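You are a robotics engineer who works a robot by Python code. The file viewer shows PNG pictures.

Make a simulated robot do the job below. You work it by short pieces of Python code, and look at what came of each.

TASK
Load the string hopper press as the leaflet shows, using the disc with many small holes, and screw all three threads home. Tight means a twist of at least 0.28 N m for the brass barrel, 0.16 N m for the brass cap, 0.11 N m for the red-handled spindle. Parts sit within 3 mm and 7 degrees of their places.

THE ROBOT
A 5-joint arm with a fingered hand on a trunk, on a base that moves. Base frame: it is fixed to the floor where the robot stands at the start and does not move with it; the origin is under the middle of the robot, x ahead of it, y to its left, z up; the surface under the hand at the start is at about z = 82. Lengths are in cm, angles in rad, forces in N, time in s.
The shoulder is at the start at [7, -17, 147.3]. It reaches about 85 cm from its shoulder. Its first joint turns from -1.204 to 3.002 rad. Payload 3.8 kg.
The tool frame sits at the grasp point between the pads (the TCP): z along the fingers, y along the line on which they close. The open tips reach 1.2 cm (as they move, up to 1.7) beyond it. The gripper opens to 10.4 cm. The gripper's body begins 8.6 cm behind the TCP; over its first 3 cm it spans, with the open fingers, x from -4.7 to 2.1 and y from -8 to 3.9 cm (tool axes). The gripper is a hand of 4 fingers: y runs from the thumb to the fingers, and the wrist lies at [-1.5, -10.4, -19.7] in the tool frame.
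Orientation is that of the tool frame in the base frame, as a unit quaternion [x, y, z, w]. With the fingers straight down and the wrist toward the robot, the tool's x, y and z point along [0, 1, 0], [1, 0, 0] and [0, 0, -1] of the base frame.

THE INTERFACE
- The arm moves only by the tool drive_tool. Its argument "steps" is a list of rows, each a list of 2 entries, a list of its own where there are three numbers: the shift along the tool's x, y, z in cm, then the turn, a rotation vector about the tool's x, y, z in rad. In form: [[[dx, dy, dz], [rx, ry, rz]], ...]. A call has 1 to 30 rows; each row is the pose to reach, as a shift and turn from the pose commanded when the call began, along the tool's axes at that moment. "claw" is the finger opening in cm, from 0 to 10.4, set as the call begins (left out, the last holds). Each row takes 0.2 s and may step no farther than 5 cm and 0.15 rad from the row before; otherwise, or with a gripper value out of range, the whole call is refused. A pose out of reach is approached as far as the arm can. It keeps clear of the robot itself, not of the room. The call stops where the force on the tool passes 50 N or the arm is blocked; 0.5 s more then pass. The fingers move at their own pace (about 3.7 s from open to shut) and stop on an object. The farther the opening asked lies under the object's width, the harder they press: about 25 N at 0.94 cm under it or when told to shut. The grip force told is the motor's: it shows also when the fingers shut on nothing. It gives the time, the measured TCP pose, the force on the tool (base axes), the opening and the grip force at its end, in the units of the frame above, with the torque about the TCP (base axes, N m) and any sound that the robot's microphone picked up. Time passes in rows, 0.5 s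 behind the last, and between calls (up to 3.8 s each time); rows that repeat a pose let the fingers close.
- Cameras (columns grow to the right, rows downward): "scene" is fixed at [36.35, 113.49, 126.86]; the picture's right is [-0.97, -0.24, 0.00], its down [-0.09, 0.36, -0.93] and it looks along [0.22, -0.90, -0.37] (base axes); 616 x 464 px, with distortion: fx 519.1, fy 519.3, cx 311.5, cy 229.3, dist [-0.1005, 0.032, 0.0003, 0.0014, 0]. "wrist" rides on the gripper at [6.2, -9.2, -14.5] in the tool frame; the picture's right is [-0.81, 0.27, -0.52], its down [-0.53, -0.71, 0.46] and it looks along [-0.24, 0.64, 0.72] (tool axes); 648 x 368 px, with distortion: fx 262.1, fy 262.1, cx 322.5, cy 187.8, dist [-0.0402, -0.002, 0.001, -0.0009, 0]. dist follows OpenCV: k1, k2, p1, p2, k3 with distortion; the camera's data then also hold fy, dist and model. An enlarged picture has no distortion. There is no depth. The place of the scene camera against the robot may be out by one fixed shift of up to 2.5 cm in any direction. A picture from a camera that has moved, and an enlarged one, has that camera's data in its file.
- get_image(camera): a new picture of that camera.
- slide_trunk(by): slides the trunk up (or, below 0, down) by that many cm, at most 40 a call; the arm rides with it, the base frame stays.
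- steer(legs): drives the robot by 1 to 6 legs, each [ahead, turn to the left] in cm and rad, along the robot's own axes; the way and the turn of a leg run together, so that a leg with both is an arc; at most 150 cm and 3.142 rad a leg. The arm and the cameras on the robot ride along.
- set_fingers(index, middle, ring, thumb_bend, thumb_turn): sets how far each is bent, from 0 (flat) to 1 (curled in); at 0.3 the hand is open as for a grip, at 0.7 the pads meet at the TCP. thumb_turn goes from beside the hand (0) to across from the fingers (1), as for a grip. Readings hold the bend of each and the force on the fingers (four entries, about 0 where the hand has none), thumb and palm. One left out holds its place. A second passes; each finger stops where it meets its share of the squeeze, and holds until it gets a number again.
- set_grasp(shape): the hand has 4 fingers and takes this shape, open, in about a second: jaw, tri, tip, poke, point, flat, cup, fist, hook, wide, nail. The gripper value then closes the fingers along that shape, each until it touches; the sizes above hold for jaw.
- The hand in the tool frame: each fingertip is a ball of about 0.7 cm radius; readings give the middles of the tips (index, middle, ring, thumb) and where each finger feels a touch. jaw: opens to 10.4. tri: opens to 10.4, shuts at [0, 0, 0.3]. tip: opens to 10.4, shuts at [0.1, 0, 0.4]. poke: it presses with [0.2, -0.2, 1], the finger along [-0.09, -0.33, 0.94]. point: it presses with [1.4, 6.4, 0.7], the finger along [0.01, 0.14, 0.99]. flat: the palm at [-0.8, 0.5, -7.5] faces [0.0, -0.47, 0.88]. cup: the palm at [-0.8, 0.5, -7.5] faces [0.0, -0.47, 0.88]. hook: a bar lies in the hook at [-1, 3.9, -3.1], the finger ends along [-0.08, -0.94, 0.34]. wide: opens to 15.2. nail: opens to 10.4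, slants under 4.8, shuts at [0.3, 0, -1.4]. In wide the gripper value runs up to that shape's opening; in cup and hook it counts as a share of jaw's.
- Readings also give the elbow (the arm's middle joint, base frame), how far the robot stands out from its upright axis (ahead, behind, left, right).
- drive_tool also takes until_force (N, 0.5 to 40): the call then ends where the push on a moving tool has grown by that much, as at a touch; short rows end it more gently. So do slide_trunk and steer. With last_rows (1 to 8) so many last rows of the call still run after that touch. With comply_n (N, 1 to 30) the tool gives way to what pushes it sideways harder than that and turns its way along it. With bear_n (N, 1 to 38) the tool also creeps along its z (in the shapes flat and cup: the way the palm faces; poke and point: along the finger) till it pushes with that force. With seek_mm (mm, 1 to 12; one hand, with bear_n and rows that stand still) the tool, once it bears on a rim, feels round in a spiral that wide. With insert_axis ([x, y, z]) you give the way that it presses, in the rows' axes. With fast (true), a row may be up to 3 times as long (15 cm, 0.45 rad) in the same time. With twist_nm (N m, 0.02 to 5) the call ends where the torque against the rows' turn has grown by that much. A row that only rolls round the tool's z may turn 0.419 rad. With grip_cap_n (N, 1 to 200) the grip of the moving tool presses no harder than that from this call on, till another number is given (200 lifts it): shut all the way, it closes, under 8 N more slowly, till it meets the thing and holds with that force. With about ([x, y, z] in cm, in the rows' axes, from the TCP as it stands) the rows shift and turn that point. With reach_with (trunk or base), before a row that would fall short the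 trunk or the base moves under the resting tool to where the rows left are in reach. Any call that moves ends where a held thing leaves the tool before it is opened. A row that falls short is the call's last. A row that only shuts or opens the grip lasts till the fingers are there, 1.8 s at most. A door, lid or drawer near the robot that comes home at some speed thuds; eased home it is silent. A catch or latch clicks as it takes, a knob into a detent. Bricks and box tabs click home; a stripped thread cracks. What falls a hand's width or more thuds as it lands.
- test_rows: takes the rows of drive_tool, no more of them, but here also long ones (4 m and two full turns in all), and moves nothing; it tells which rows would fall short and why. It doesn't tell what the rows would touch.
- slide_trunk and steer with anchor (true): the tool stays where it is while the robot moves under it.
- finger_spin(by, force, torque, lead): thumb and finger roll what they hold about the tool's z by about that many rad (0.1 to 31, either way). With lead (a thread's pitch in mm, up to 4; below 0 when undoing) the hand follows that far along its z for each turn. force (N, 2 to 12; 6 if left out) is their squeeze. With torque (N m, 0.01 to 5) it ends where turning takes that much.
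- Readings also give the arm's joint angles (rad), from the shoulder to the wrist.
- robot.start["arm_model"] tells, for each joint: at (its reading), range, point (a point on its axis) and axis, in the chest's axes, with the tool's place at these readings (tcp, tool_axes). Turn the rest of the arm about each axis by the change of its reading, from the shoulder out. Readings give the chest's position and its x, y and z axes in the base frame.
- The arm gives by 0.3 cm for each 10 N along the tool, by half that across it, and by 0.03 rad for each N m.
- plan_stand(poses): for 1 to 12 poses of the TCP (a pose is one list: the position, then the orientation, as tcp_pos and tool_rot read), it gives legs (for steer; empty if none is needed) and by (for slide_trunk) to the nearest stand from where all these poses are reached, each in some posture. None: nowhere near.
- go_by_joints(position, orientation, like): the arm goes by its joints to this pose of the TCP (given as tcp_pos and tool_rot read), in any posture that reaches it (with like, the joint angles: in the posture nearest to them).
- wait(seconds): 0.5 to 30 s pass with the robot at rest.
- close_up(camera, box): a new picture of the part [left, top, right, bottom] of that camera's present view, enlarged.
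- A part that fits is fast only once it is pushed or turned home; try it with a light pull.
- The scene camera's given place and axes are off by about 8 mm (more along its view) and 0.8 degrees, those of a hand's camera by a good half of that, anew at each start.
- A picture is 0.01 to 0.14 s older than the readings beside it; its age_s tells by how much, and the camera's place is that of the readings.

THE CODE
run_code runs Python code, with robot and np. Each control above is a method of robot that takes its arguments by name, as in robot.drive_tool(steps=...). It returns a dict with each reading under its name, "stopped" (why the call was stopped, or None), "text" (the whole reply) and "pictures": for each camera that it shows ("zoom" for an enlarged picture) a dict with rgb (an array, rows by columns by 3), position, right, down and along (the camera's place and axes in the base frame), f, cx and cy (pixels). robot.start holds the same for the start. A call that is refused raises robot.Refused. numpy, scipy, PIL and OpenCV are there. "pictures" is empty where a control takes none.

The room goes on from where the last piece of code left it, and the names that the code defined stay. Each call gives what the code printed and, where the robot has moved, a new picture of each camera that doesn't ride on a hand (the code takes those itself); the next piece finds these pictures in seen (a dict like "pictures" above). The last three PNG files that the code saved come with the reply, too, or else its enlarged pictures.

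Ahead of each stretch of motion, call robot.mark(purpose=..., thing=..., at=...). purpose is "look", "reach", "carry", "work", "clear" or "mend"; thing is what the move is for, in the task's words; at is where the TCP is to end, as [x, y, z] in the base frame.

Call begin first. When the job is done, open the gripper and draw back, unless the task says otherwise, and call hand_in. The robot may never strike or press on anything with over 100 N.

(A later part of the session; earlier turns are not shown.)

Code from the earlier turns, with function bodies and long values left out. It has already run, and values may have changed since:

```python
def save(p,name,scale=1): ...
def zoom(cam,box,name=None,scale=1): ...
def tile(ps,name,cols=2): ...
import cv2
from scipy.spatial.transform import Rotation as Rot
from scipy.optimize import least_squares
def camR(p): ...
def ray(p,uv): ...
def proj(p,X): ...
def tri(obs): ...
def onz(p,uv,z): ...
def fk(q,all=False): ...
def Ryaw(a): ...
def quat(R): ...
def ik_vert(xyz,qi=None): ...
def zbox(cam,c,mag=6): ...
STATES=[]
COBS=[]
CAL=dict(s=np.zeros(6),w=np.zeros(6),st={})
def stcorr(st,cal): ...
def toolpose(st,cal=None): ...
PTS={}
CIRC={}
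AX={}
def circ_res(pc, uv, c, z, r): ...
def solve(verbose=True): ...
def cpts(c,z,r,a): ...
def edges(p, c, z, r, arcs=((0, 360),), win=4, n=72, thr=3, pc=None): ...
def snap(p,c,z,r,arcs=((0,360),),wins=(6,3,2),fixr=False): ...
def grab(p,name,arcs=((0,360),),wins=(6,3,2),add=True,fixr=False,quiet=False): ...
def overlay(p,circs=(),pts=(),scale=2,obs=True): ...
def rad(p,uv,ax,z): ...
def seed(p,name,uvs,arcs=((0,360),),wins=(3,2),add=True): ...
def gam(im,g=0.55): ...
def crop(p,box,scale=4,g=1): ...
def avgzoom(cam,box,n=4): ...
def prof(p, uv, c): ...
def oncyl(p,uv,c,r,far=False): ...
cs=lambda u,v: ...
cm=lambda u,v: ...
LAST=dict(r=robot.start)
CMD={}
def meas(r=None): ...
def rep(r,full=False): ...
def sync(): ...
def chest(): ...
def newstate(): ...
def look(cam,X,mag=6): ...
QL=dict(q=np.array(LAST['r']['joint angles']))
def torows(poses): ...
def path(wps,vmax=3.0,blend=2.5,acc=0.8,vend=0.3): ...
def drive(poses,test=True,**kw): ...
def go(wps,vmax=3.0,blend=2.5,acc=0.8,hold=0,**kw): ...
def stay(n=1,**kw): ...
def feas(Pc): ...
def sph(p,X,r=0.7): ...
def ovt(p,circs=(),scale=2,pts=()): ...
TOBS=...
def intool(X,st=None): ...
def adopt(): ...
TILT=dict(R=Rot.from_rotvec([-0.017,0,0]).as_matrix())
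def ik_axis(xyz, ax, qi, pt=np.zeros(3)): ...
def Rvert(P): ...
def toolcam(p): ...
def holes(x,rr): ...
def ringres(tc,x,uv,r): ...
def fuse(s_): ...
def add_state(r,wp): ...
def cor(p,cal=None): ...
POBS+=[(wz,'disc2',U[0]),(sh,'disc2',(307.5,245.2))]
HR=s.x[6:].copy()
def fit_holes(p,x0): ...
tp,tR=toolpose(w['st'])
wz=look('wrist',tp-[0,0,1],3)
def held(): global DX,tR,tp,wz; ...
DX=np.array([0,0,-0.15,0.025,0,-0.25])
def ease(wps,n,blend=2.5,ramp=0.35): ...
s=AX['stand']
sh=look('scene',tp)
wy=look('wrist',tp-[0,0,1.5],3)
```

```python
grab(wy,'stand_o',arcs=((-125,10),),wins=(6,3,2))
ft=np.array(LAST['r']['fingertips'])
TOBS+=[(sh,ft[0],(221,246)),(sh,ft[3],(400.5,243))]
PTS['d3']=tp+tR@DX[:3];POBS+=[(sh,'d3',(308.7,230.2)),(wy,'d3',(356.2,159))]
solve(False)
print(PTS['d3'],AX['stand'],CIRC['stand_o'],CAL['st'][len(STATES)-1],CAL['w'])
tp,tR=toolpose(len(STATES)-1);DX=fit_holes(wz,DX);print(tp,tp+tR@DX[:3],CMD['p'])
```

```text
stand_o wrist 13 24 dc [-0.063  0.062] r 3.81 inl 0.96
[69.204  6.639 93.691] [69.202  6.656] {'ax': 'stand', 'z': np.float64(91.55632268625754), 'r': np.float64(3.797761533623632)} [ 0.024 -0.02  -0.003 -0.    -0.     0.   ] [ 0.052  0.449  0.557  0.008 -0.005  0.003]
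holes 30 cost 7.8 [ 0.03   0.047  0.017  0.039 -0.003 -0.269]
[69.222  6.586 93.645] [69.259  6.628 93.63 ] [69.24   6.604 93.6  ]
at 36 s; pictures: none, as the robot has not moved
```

```python
drive(ease([CMD['p']+[-0.02,0.02,-0.82]],4))
stay(2,claw=6.6)
w=newstate();tp,tR=toolpose(w['st'])
sh=look('scene',tp);save(ovt(sh,['stand_o']),'a.png');wy=look('wrist',tp-[0,0,1.5],3);save(ovt(wy,['stand_o']),'b.png')
```

```text
STOP: None | zaxis [ 0.04   0.01  -0.999] yaw 0.278 | clock: 37.3; tcp_pos: [69.16, 6.5, 92.88]; contact_force: [-0.8, -0.9, 0.5]; torque: [-0.02, 0.03, -0.01]; grip_width: 5.02; grasp_force: 4.7; bend: [0.5, 0.51, 1.0, 0.51, 1.0]; finger forces: [2.3, 1.8, 0.0, 0.0, 5.4, 0.0]; fingertips: [[0.88, 3.25, 0.38], [-0.86, 3.2, 0.36], [-2.51, -0.56, -6.43], [0.02, -3.42, 0.36]]; touch: [[0.69, 2.73, 0.32], [-0.7, 2.63, 0.32], None, [-0.08, -2.99, 0.38]]; joint angles: [0.421, 0.08, 0.0, 1.414, 0.0, -1.152, 0.113]; joints allow a turn about the tool's z of: [0.0, 0.0]; chest position: [3.36, 0.61, 137.21]
   meas-cmd [-0.06  -0.124  0.1  ] [ 0.    -0.006  0.001]
STOP: None | zaxis [ 0.04   0.01  -0.999] yaw 0.278 | clock: 38.7; tcp_pos: [69.18, 6.5, 92.9]; contact_force: [0.7, -0.2, -0.2]; mean force: [-0.18, -0.13, -0.32]; torque: [0.03, 0.0, 0.03]; grip_width: 6.8; grasp_force: 0.1; bend: [0.45, 0.45, 0.95, 0.43, 0.99]; finger forces: [0.1, 0.0, 0.0, 0.1, 0.0, 0.0]; fingertips: [[0.87, 3.99, 0.45], [-0.88, 4.01, 0.41], [-2.44, -0.68, -5.56], [0.0, -4.11, 0.26]]; joint angles: [0.421, 0.08, 0.0, 1.414, 0.0, -1.152, 0.113]; joints allow a turn about the tool's z of: [0.0, 0.0]; chest position: [3.36, 0.61, 137.21]
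   meas-cmd [-0.04  -0.124  0.12 ] [ 0.    -0.006  0.001]
at 39 s; pictures: scene, a.png, b.png
```

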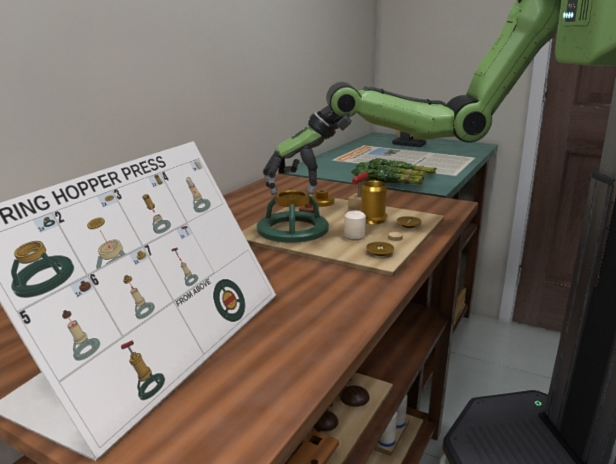

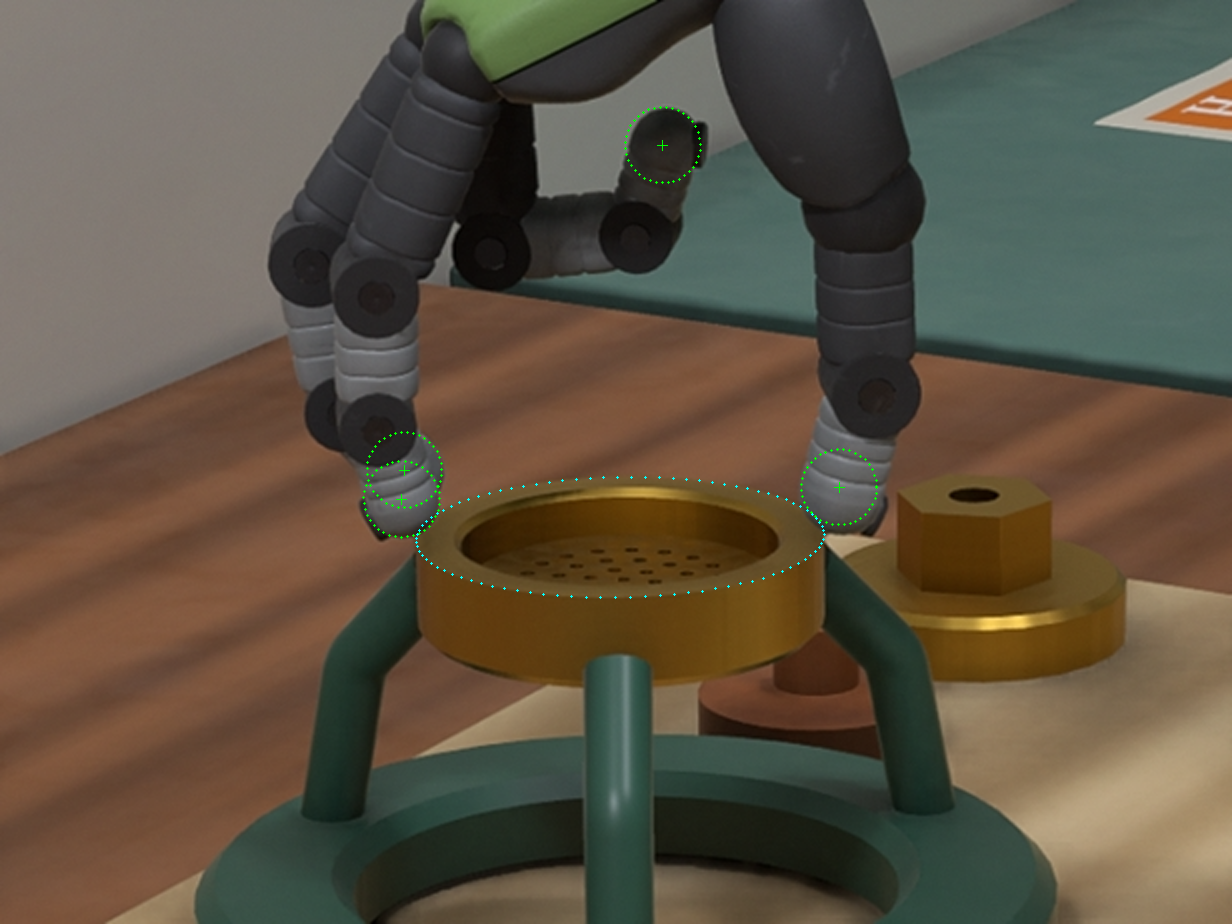

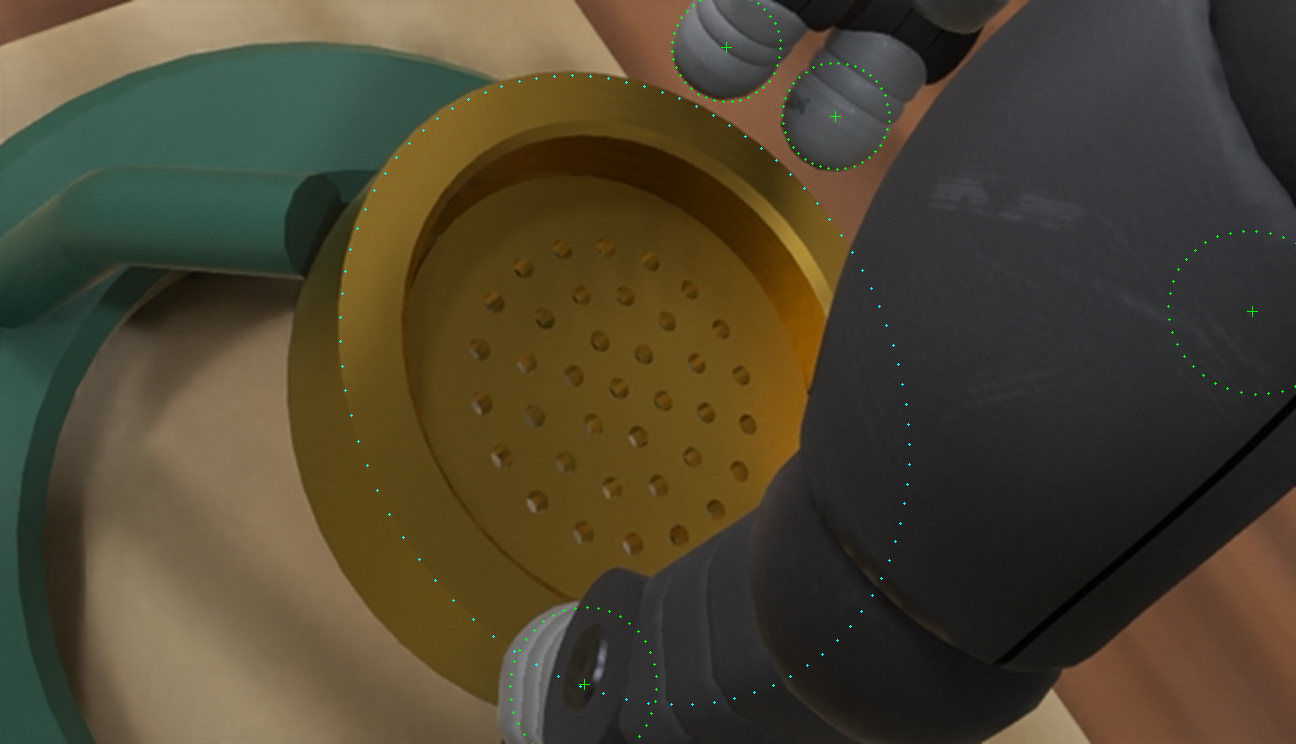

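```python
Uh=(np.array([(619,387),(574,376),(600,341),(644,354),(663,401),(638,437),(593,424),(479,349),(741,375),(604,247),(633,544)])+.5)/2-.5
tc=toolcam(wy);x=np.array([0,0,2.3,0.04,0,-0.2])
for it in range(3):
    j=np.linalg.norm(Uh[:,None]-proj(tc,holes(x,HR))[None],axis=2).argmin(1)
    s_=least_squares(lambda x:(proj(tc,holes(x,HR))[j]-Uh).ravel(),x);x=s_.x
print('disc',tp+tR@x[:3],tR@Rot.from_rotvec([x[3],x[4],0]).apply([0,0,1]),np.abs(s_.fun).max())
TILT['R']=np.eye(3)
b=AX['barrel']
robot.mark(purpose='reach',thing='brass barrel',at=[round(b[0],1),round(b[1],1),90.4])
go([[68.5,6.3,97.0],[b[0],b[1],97.5],[b[0],b[1],93.8]],claw=7.6,blend=3,vmax=3,acc=0.6)
w=newstate();tp,tR=toolpose(w['st'])
sh=look('scene',tp);save(ovt(sh,['barrel_o']),'a.png');wy=look('wrist',tp-[0,0,1.5],3);save(ovt(wy,['barrel_o','barrel_i']),'b.png')
grab(wy,'barrel_i',arcs=((-170,20),),add=False)
```

```text
disc [69.167  6.6   90.734] [-0.008  0.001 -1.   ] 0.7043071245524857
STOP: None | zaxis [-0.003 -0.    -1.   ] yaw 0.115 | clock: 41.7; tcp_pos: [52.33, -3.91, 93.8]; contact_force: [0.1, 0.5, -0.6]; torque: [0.03, 0.0, -0.01]; grip_width: 7.78; grasp_force: 0.1; bend: [0.41, 0.41, 0.95, 0.4, 0.99]; finger forces: [0.0, 0.1, 0.0, 0.0, 0.0, 0.0]; fingertips: [[0.94, 4.45, 0.45], [-0.91, 4.49, 0.47], [-2.44, -0.68, -5.56], [0.0, -4.56, 0.38]]; joint angles: [-0.112, 0.229, 0.0, 2.14, 0.0, -1.417, 0.384]; joints allow a turn about the tool's z of: [0.0, 0.0]; chest position: [3.36, 0.6, 137.21]
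   meas-cmd [-0.051 -0.035  0.   ] [-0.     0.003 -0.   ]
barrel_i wrist 15 38 dc [-0.039  0.033] r 2.629 inl 1.0
at 42 s; pictures: scene, a.png, b.png
```

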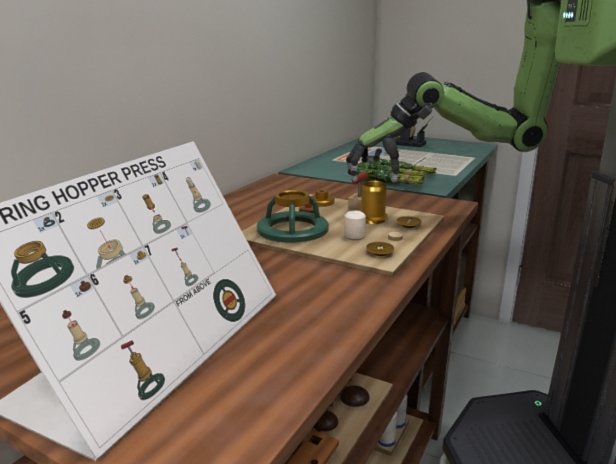

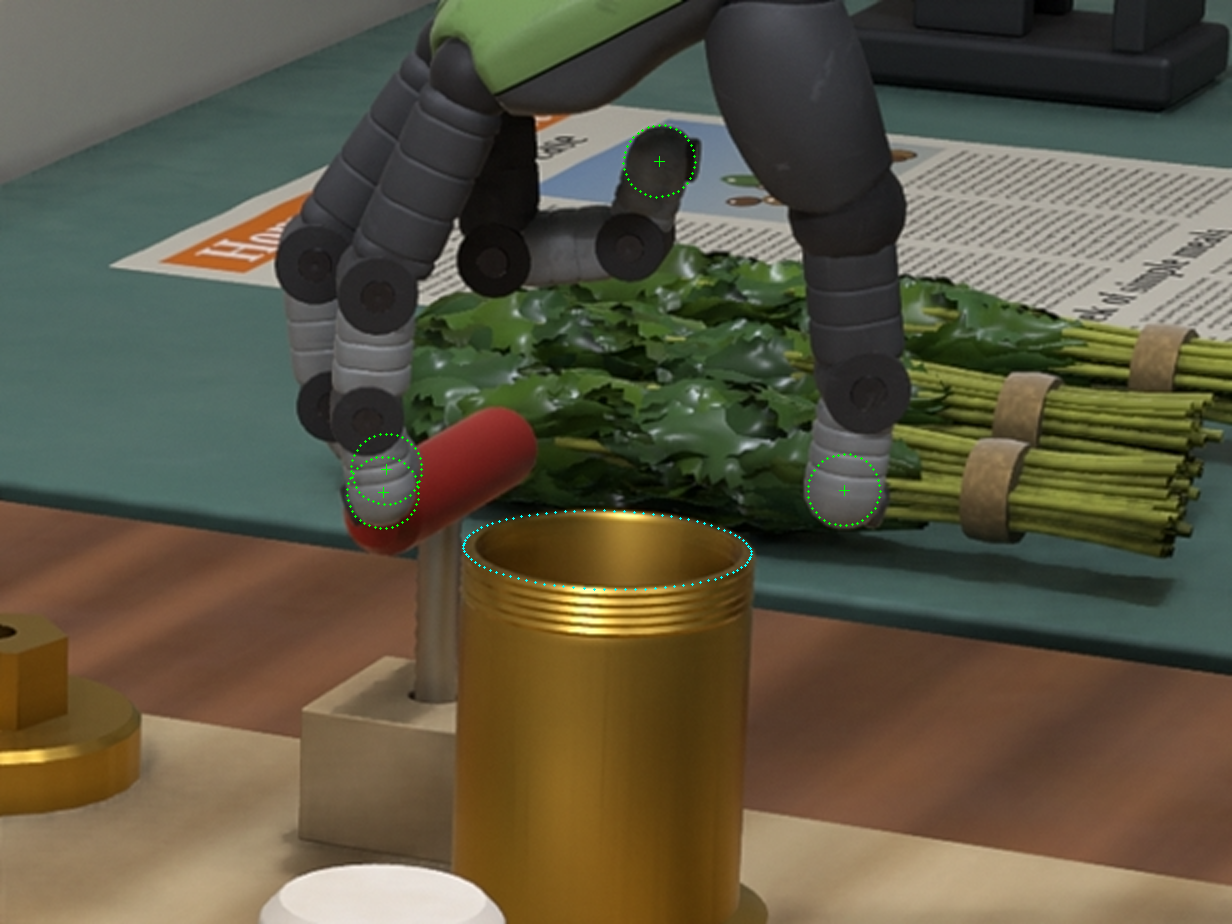

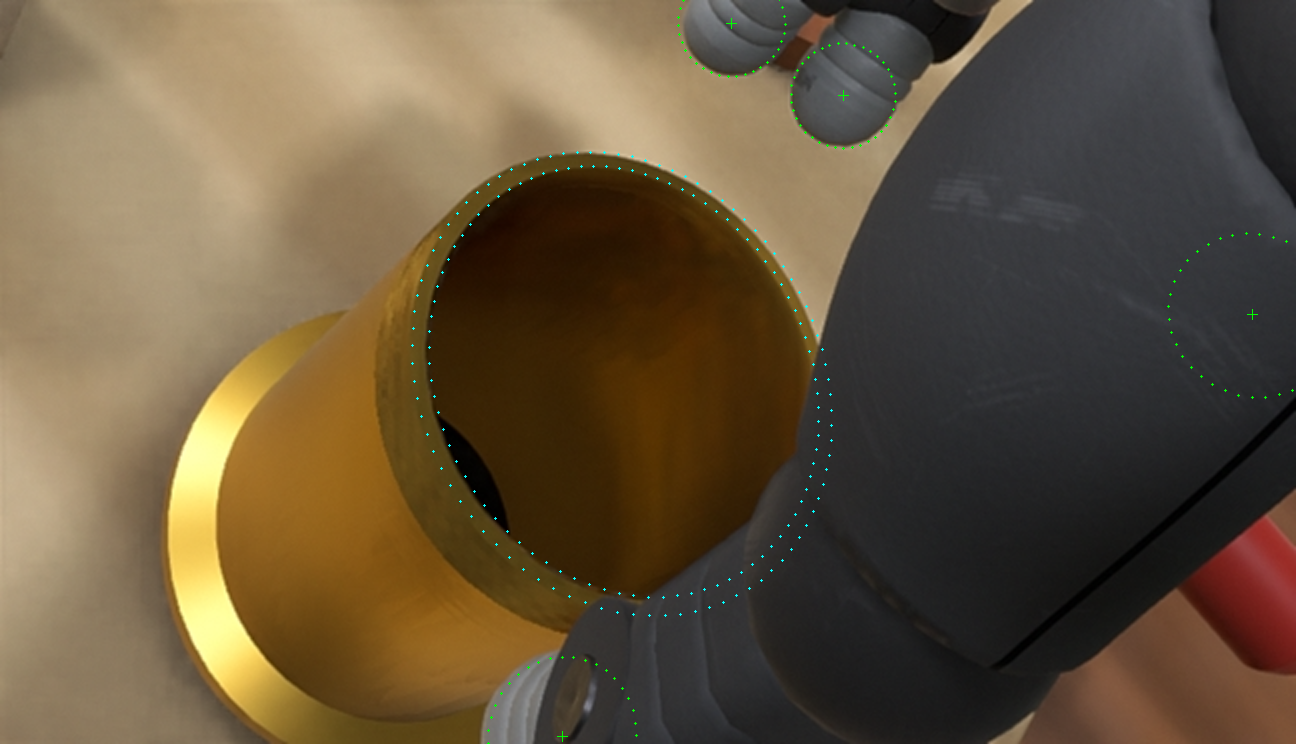

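```python
grab(wy,'barrel_i',arcs=((-170,20),));grab(wy,'barrel_o',arcs=((-170,-80),))
sb=look('scene',np.r_[b,87.5]);wf=look('wrist',np.r_[b,86],4)
CIRC['fl_hi']=dict(ax='barrel',z=84.55,r=3.5);CIRC['fl_lo']=dict(ax='barrel',z=84.15,r=3.5);CIRC['b_bot']=dict(ax='barrel',z=83.2,r=2.8)
grab(sb,'fl_lo',arcs=((-20,85),),wins=(3,2));grab(sb,'b_bot',arcs=((-25,50),),wins=(3,2));grab(wf,'fl_lo',arcs=((-70,60),),wins=(3,2));grab(sb,'fl_hi',arcs=((-20,130),),wins=(3,2))
grab(sb,'barrel_o',arcs=((95,225),),wins=(3,2))
solve(False);print(AX['barrel'],{k:CIRC[k] for k in CIRC if CIRC[k]['ax']=='barrel'})
tile([overlay(sb,['fl_lo','fl_hi','b_bot','barrel_o'])[200:760,350:900],overlay(wf,['fl_lo'])[100:744,250:900]],'a.png')
print(intool(np.r_[AX['barrel'],92.1]))
go([[CMD['p'][0]+0.03,CMD['p'][1],90.6]],vmax=1.2)
stay(4,claw=0,grip_cap_n=20)
w=newstate();tp,tR=toolpose(w['st'])
sh=look('scene',tp-[0,0,2.5]);save(ovt(sh,['barrel_o','fl_lo','b_bot']),'b.png');wy=look('wrist',tp-[0,0,1],3);save(ovt(wy,['barrel_o','barrel_i','fl_lo']),'c.png')
```

```text
barrel_i wrist 15 38 dc [-0.039  0.033] r 2.629 inl 1.0
barrel_o wrist 15 18 dc [-0.151  0.004] r 2.937 inl 1.0
fl_lo scene 15 21 dc [-0.025 -0.099] r 3.484 inl 1.0
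b_bot scene 15 13 dc [-0.012 -0.177] r 2.965 inl 0.93
fl_lo wrist 15 25 dc [ 0.113 -0.063] r 3.565 inl 1.0
fl_hi scene 15 28 dc [-0.007 -0.113] r 3.504 inl 1.0
barrel_o scene 15 26 dc [-0.049 -0.053] r 2.843 inl 1.0
[52.372 -3.874] {'barrel_o': {'ax': 'barrel', 'z': np.float64(92.11808269559177), 'r': np.float64(2.843023390342308)}, 'barrel_i': {'ax': 'barrel', 'z': np.float64(92.11631200179302), 'r': np.float64(2.640623128881549)}, 'fl_hi': {'ax': 'barrel', 'z': np.float64(84.56784203915565), 'r': np.float64(3.5021359834639774)}, 'fl_lo': {'ax': 'barrel', 'z': np.float64(84.17743591978798), 'r': np.float64(3.5084715677741696)}, 'b_bot': {'ax': 'barrel', 'z': np.float64(83.27524360437609), 'r': np.float64(3.046334538775708)}}
[0.087 0.062 1.833]
STOP: None | zaxis [-0.002  0.001 -1.   ] yaw 0.137 | clock: 42.9; tcp_pos: [52.35, -3.96, 90.61]; contact_force: [0.3, 0.0, 0.6]; torque: [0.0, -0.01, -0.01]; grip_width: 7.78; grasp_force: 0.0; bend: [0.41, 0.41, 0.95, 0.4, 0.99]; finger forces: [0.0, 0.0, 0.0, 0.0, 0.0, 0.1]; fingertips: [[0.94, 4.45, 0.45], [-0.91, 4.49, 0.47], [-2.44, -0.68, -5.56], [0.0, -4.56, 0.38]]; joint angles: [-0.141, 0.216, 0.0, 2.047, 0.0, -1.29, 0.363]; joints allow a turn about the tool's z of: [0.0, 0.0]; chest position: [3.36, 0.6, 137.21]
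   meas-cmd [-0.061 -0.085  0.01 ] [ 0.001  0.002 -0.001]
STOP: None | zaxis [-0.002  0.001 -1.   ] yaw 0.137 | clock: 45.3; tcp_pos: [52.4, -3.98, 90.58]; contact_force: [1.3, -0.1, -0.2]; mean force: [0.83, -0.09, -0.21]; torque: [0.02, -0.01, -0.03]; grip_width: 4.71; grasp_force: 19.7; bend: [0.51, 0.52, 1.0, 0.51, 1.0]; finger forces: [9.8, 10.9, 0.0, 0.0, 19.0, 0.0]; fingertips: [[0.89, 3.15, 0.5], [-0.92, 2.97, 0.43], [-2.54, -0.54, -6.43], [-0.05, -3.38, 0.3]]; touch: [[0.77, 2.74, 0.4], [-0.71, 2.56, 0.45], None, [0.05, -2.96, 0.23]]; joint angles: [-0.141, 0.218, 0.0, 2.047, 0.0, -1.288, 0.365]; joints allow a turn about the tool's z of: [0.0, 0.0]; chest position: [3.4, 0.6, 137.21]
   meas-cmd [-0.011 -0.105 -0.02 ] [ 0.001  0.002 -0.001]
at 45 s; pictures: scene, a.png, b.png, c.png
```

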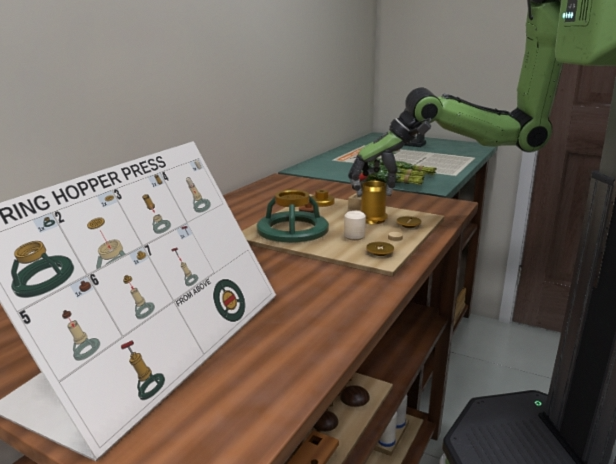

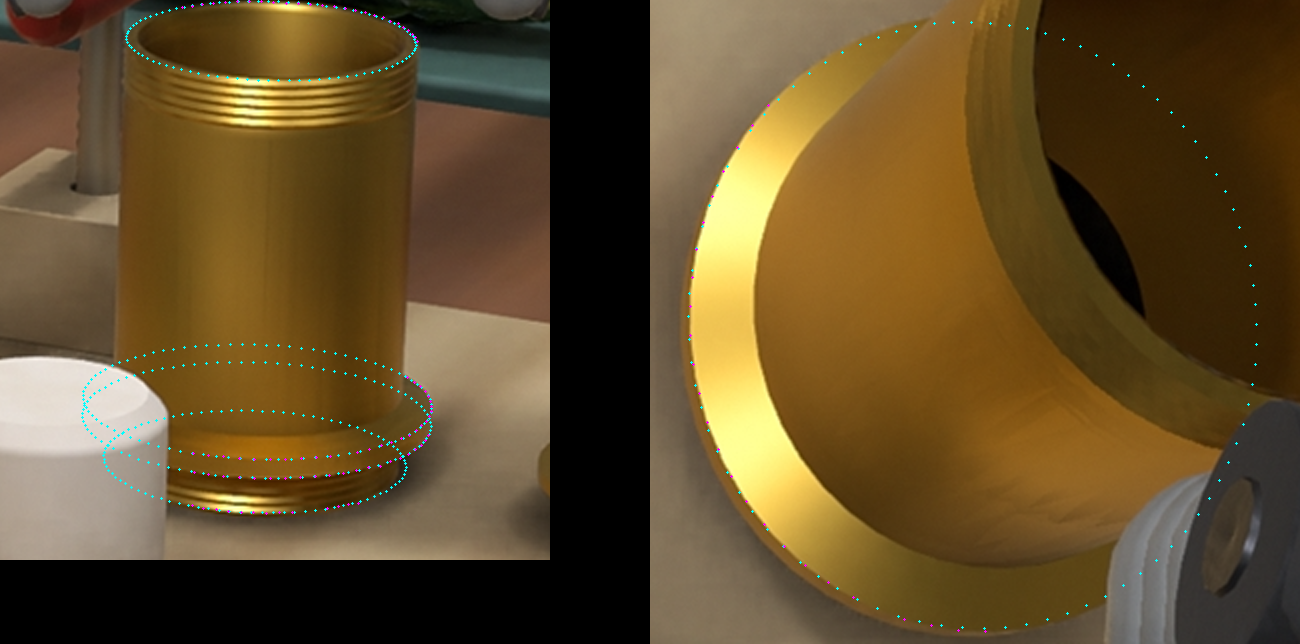

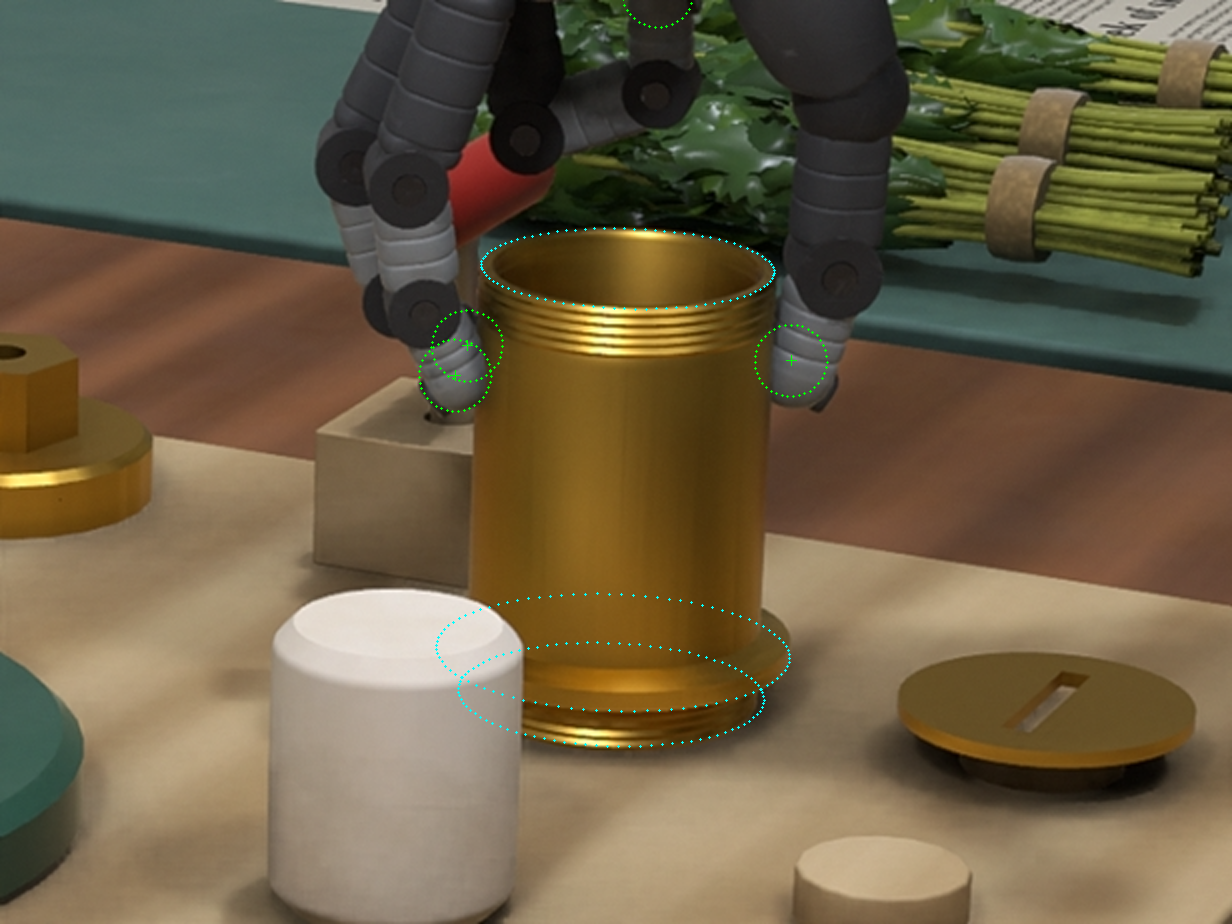

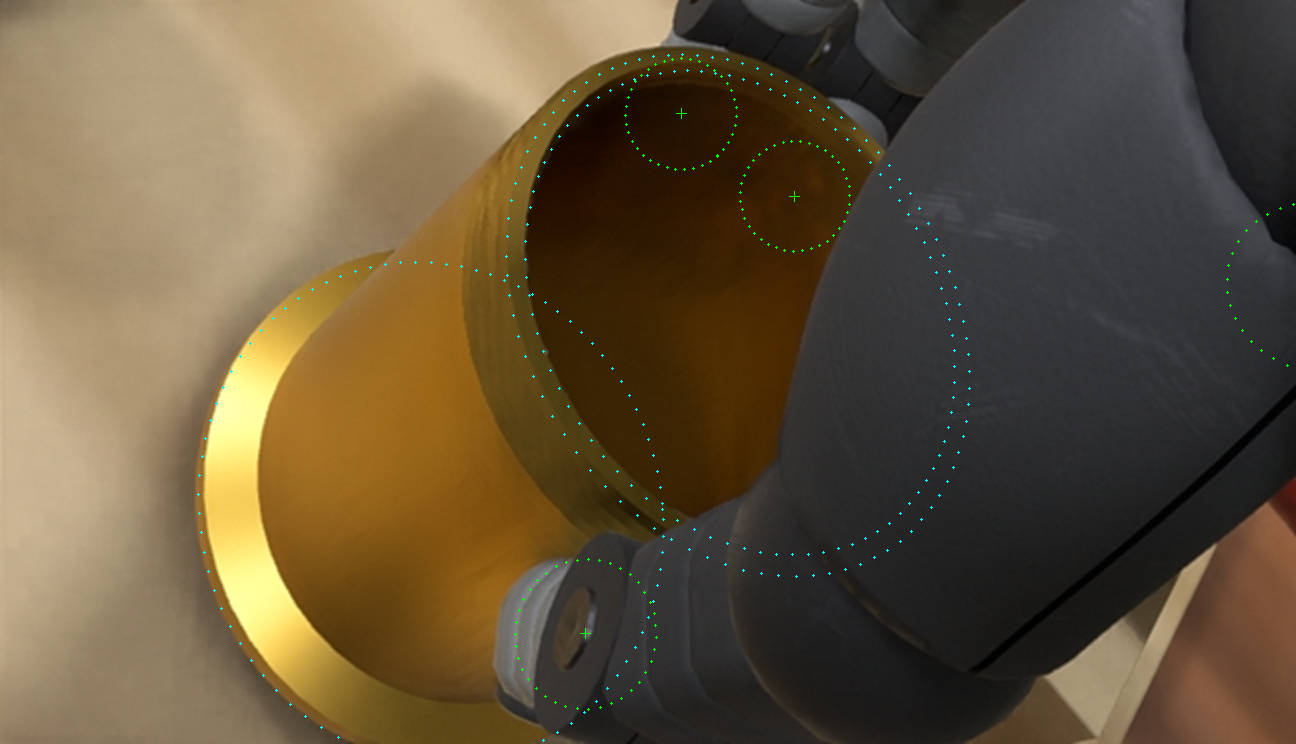

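```python
COBS[:]=[o for o in COBS if o[1] not in('fl_lo','fl_hi','b_bot')]
for k in('fl_lo','fl_hi','b_bot'):CIRC.pop(k)
solve(False)
def bodycam(p,x):
    Rr=Rot.from_rotvec([x[3],x[4],0]).as_matrix();pc=cor(p);q=dict(pc);q['position']=Rr.T@(pc['position']-x[:3]);q['right'],q['down'],q['along']=(Rr.T@camR(pc)).T;return q
def fit_body(x0,feats,wins=(8,5,3,2),wt=(1,1,1,10,10)):
    x=np.array(x0,float)
    for w in wins:
        E=[(p,h,r,edges(p,[0,0],h,r,arcs,w if p['cam']=='wrist' else min(w,4),pc=bodycam(p,x))) for p,h,r,arcs in feats];E=[e for e in E if len(e[3])>2]
        xs=x.copy()
        s=least_squares(lambda x:np.concatenate([circ_res(bodycam(p,x),uv,[0,0],h,r) for p,h,r,uv in E]+[(x-xs)*np.array(wt)]),x,loss='cauchy',f_scale=0.8);x=s.x
    print('body',x,[(p['cam'][0],h,len(uv),round(float(np.median(np.abs(circ_res(bodycam(p,x),uv,[0,0],h,r)))),2)) for p,h,r,uv in E]);return x
def ovb(p,x,cs,extra=(),scale=2):
    im=overlay(p,extra,scale=scale,obs=False);q=bodycam(p,x)
    for h,r in cs:
        for u in proj(q,cpts([0,0],h,r,np.linspace(0,6.283,80))): cv2.circle(im,tuple(int(round(v)) for v in (u+.5)*scale-.5),1,(255,0,255),-1)
    return im
def bpt(x,h): return x[:3]+Rot.from_rotvec([x[3],x[4],0]).apply([0,0,h])
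BC=[(0,2.64),(0,2.845),(-7.55,3.5),(-7.94,3.5),(-8.9,2.85)]
def barrel_pose(x0,wins=(8,5,3,2)):
    global sh,wy,tp,tR
    w=newstate();tp,tR=toolpose(w['st'])
    if x0 is None: x0=np.r_[tp+tR@BT[0],Rot.align_vectors([tR@BT[1]],[[0,0,1]])[0].as_rotvec()[:2]]
    sh=look('scene',x0[:3]-[0,0,5]);wy=look('wrist',x0[:3]-[0,0,3],2.8)
    x=fit_body(x0,[(wy,0,2.64,((-150,10),)),(wy,-7.55,3.5,((-60,30),)),(sh,0,2.845,((100,260),)),(sh,-7.94,3.5,((-85,85),))],wins)
    save(ovb(sh,x,BC,['stand_o']),'a.png');save(ovb(wy,x,BC,['stand_o']),'b.png');print('top',bpt(x,0),'bottom',bpt(x,-8.9));return x
def inhand(x): return (tR.T@(x[:3]-tp),tR.T@(bpt(x,1)-bpt(x,0)))
BT=(np.array([0.08,0,-1.55]),np.array([0,0,-1.]))
robot.mark(purpose='carry',thing='brass barrel',at=[69.2,6.6,98.6])
drive(ease([CMD['p']+[0,0,3.0]],7))
bx=barrel_pose(None);BT=inhand(bx);print(BT)
```

```text
STOP: None | zaxis [ 0.  0. -1.] yaw 0.116 | clock: 47.5; tcp_pos: [52.42, -3.96, 93.54]; contact_force: [1.1, -0.6, -4.5]; torque: [0.0, 0.01, 0.02]; grip_width: 4.55; grasp_force: 20.5; bend: [0.51, 0.52, 1.0, 0.54, 1.0]; finger forces: [9.1, 10.7, 0.0, 0.0, 19.7, 0.0]; fingertips: [[0.89, 3.15, 0.5], [-0.92, 2.97, 0.43], [-2.55, -0.36, -6.63], [-0.01, -3.51, 0.32]]; touch: [[0.76, 2.75, 0.39], [-0.71, 2.54, 0.4], None, [0.01, -3.03, 0.16]]; joint angles: [-0.113, 0.229, 0.0, 2.135, 0.0, -1.41, 0.38]; joints allow a turn about the tool's z of: [0.0, 0.0]; chest position: [3.42, 0.6, 137.21]
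   meas-cmd [ 0.009 -0.085 -0.06 ] [ 0.     0.    -0.001]
body [52.269 -3.817 95.222  0.006  0.002] [('w', 0, 32, 0.16), ('w', -7.55, 18, 0.08), ('s', 0, 29, 0.66), ('s', -7.94, 32, 0.23)]
top [52.269 -3.817 95.222] bottom [52.252 -3.761 86.322]
(array([ 0.173, -0.156, -1.659]), array([-0.007,  0.   , -1.   ]))
at 48 s; pictures: scene, a.png, b.png
```

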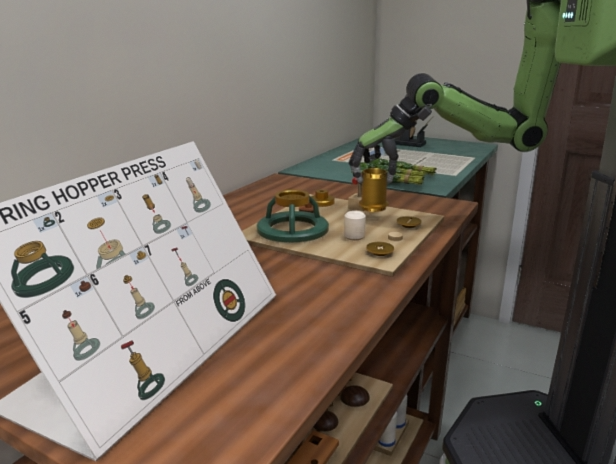

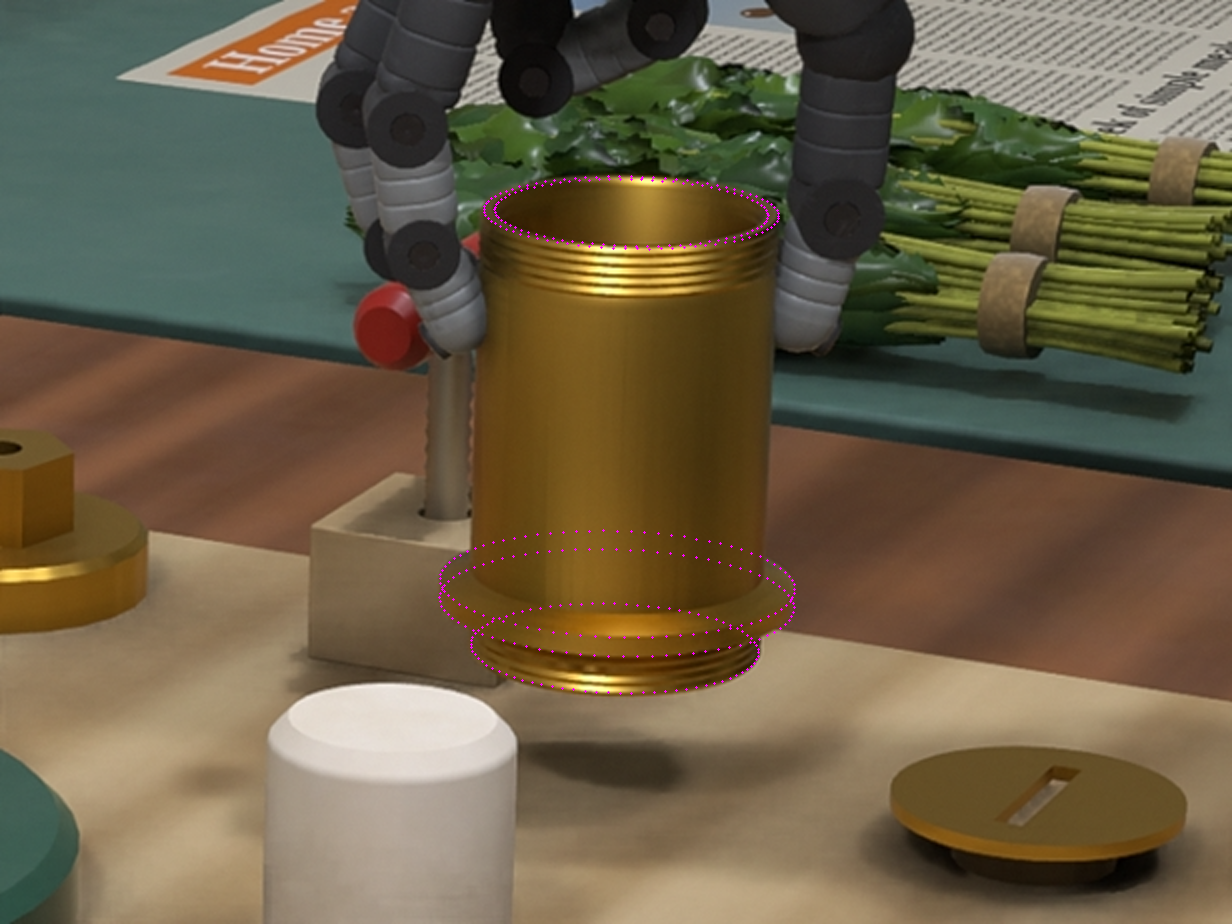

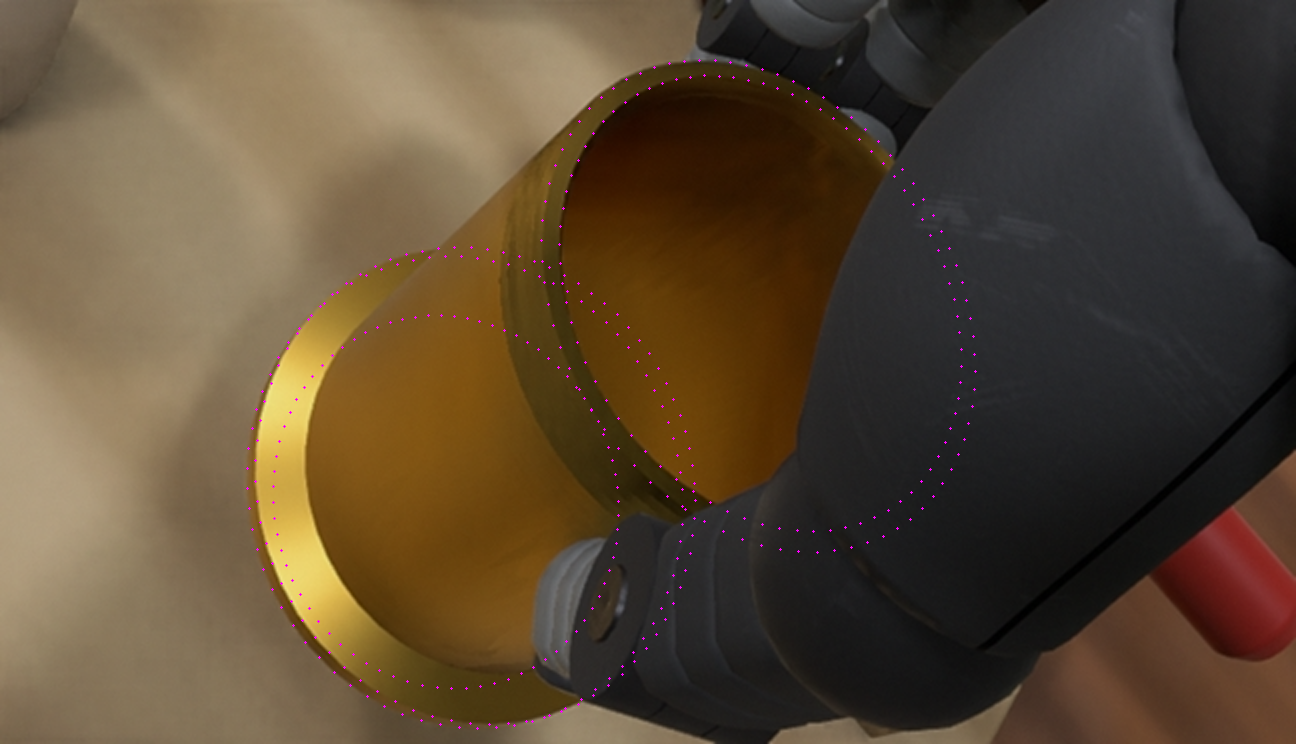

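```python
s=AX['stand'];Rs=Rvert([s[0],s[1],99.6]);o=Rs@(BT[0]-8.9*BT[1])
tgt=np.r_[s,91.56+0.8]-o+[0,0.08,0.05];print(tgt)
QL['q']=np.array(LAST['r']['joint angles'])
drive(ease([[53.5,-3.2,100.6],[tgt[0]-0.5,tgt[1]-0.3,101.2],tgt],18,blend=4))
bx=barrel_pose(None);BT=inhand(bx);print(BT,AX['stand'])
```

```text
[69.417  6.56  99.651]
STOP: None | zaxis [ 0.002  0.003 -1.   ] yaw 0.258 | clock: 52.0; tcp_pos: [69.31, 6.45, 99.81]; contact_force: [-0.6, -0.3, -4.7]; torque: [0.02, -0.04, -0.03]; grip_width: 4.53; grasp_force: 19.8; bend: [0.51, 0.52, 1.0, 0.54, 1.0]; finger forces: [9.2, 10.6, 0.0, 0.1, 19.7, 0.0]; fingertips: [[0.89, 3.15, 0.5], [-0.92, 2.97, 0.43], [-2.55, -0.36, -6.63], [-0.01, -3.51, 0.32]]; touch: [[0.81, 2.74, 0.37], [-0.68, 2.58, 0.39], None, [0.01, -3.02, 0.3]]; joint angles: [0.501, 0.086, 0.0, 1.55, 0.0, -1.405, 0.126]; joints allow a turn about the tool's z of: [0.0, 0.0]; chest position: [3.52, 0.6, 137.27]
   meas-cmd [-0.107 -0.11   0.159] [ 0.003 -0.002  0.001]
body [ 69.224   6.644 101.322   0.01    0.007] [('w', 0, 32, 0.23), ('w', -7.55, 18, 0.07), ('s', 0, 31, 0.32), ('s', -7.94, 33, 0.38)]
top [ 69.224   6.644 101.322] bottom [69.164  6.73  92.423]
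(array([ 0.142, -0.057, -1.511]), array([-0.009,  0.008, -1.   ])) [69.202  6.664]
at 52 s; pictures: scene, a.png, b.png
```

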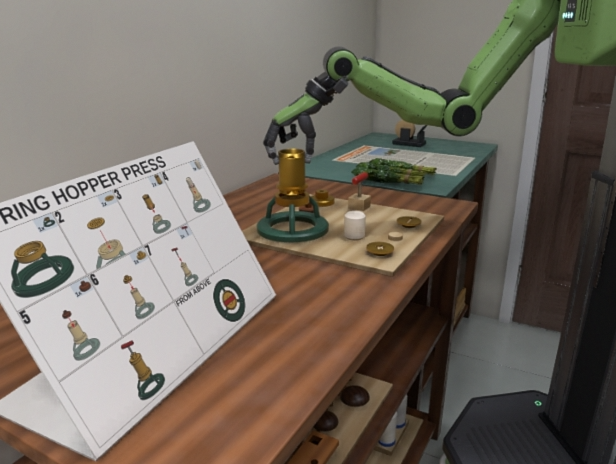

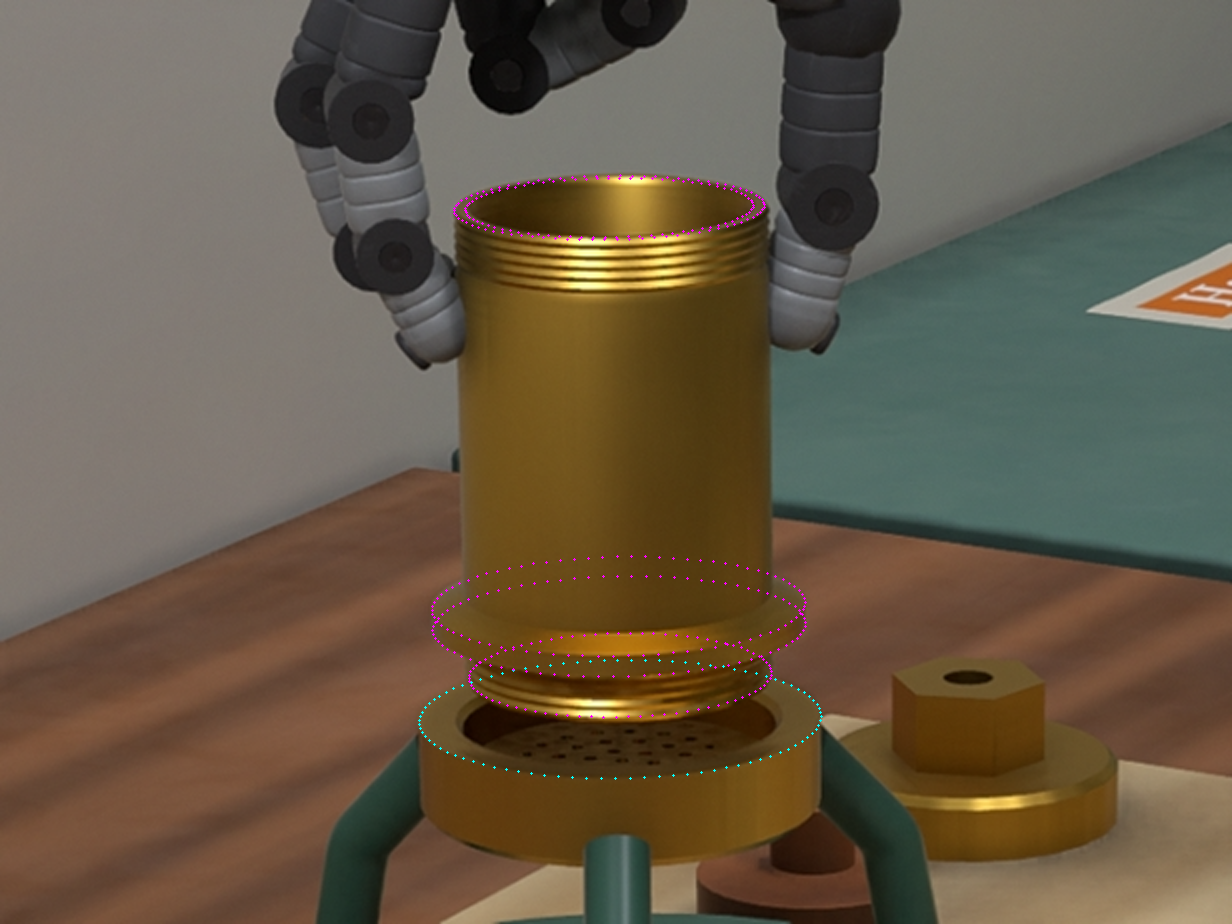

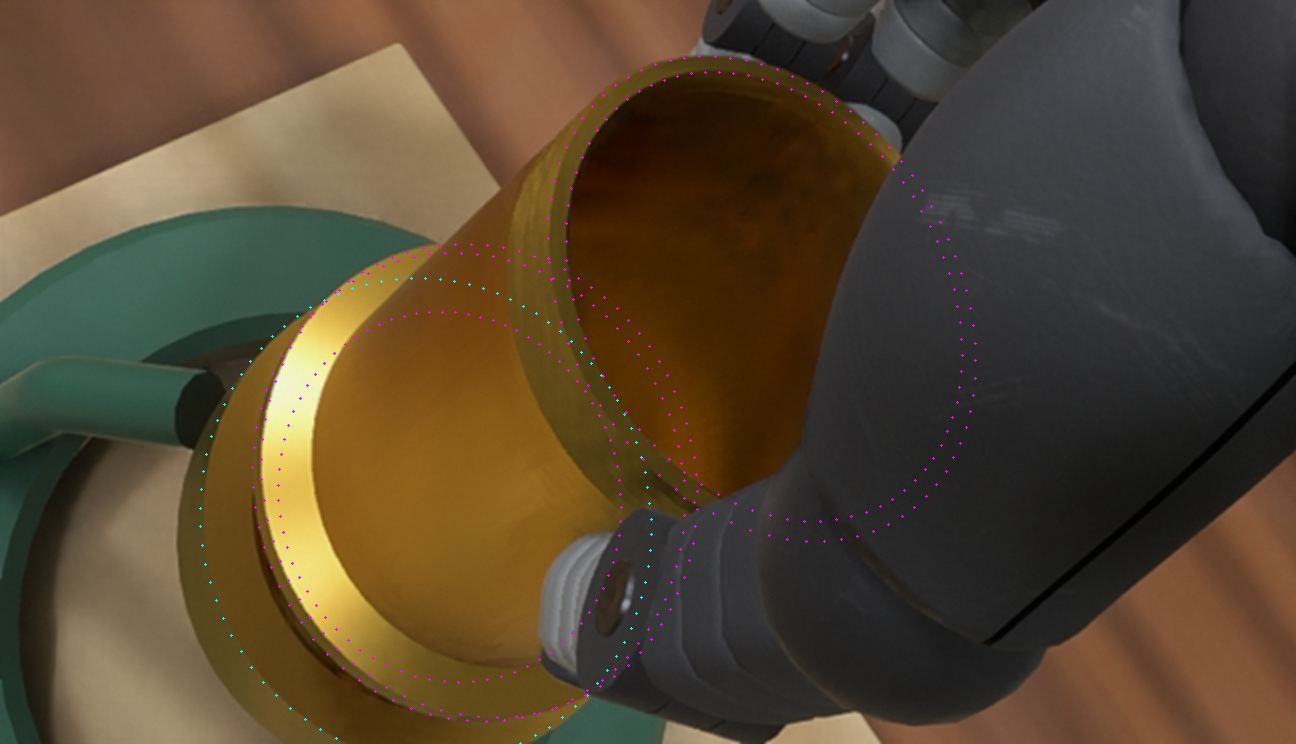

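```python
p0=CMD['p']+[0.03,-0.08,0]
ps=[p0+[0,0,-z] for z in (0.2,0.45,0.7,0.85,1.0,1.12,1.24,1.36,1.48,1.6,1.72,1.84,1.96,2.08)]
drive([(p,Rvert(p)) for p in ps],until_force=6.5)
bx=barrel_pose(None);BT=inhand(bx);print(BT,AX['stand'])
```

```text
STOP: stopped in row 10: the force on the tool changed by as much as was asked; the commanded pose now lies on the row's line, as far along as the tool got | zaxis [ 0.004  0.002 -1.   ] yaw 0.258 | clock: 54.6; tcp_pos: [69.39, 6.39, 98.63]; contact_force: [0.3, 1.6, -2.9]; torque: [-0.02, 0.0, -0.03]; grip_width: 4.53; grasp_force: 20.0; bend: [0.52, 0.52, 1.0, 0.55, 1.0]; finger forces: [9.8, 10.5, 0.0, 0.0, 19.8, 0.0]; fingertips: [[0.89, 3.15, 0.5], [-0.92, 2.97, 0.43], [-2.55, -0.36, -6.63], [-0.01, -3.51, 0.32]]; touch: [[0.81, 2.71, 0.42], [-0.7, 2.63, 0.42], None, [-0.01, -3.03, 0.36]]; joint angles: [0.492, 0.087, 0.0, 1.524, 0.0, -1.37, 0.127]; joints allow a turn about the tool's z of: [0.0, 0.0]; chest position: [3.48, 0.63, 137.27]; stopped in row 10: the force on the tool changed by as much as was asked; the commanded pose now lies on the row's line, as far along as the tool got
   meas-cmd [0. 0. 0.] [0. 0. 0.]
body [ 69.308   6.605 100.208  -0.001   0.006] [('w', 0, 32, 0.28), ('w', -7.55, 18, 0.33), ('s', 0, 32, 0.52), ('s', -7.94, 34, 0.71)]
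top [ 69.308   6.605 100.208] bottom [69.258  6.596 91.308]
(array([ 0.197, -0.093, -1.57 ]), array([ 0.   ,  0.009, -1.   ])) [69.202  6.664]
at 55 s; pictures: scene, a.png, b.png
```

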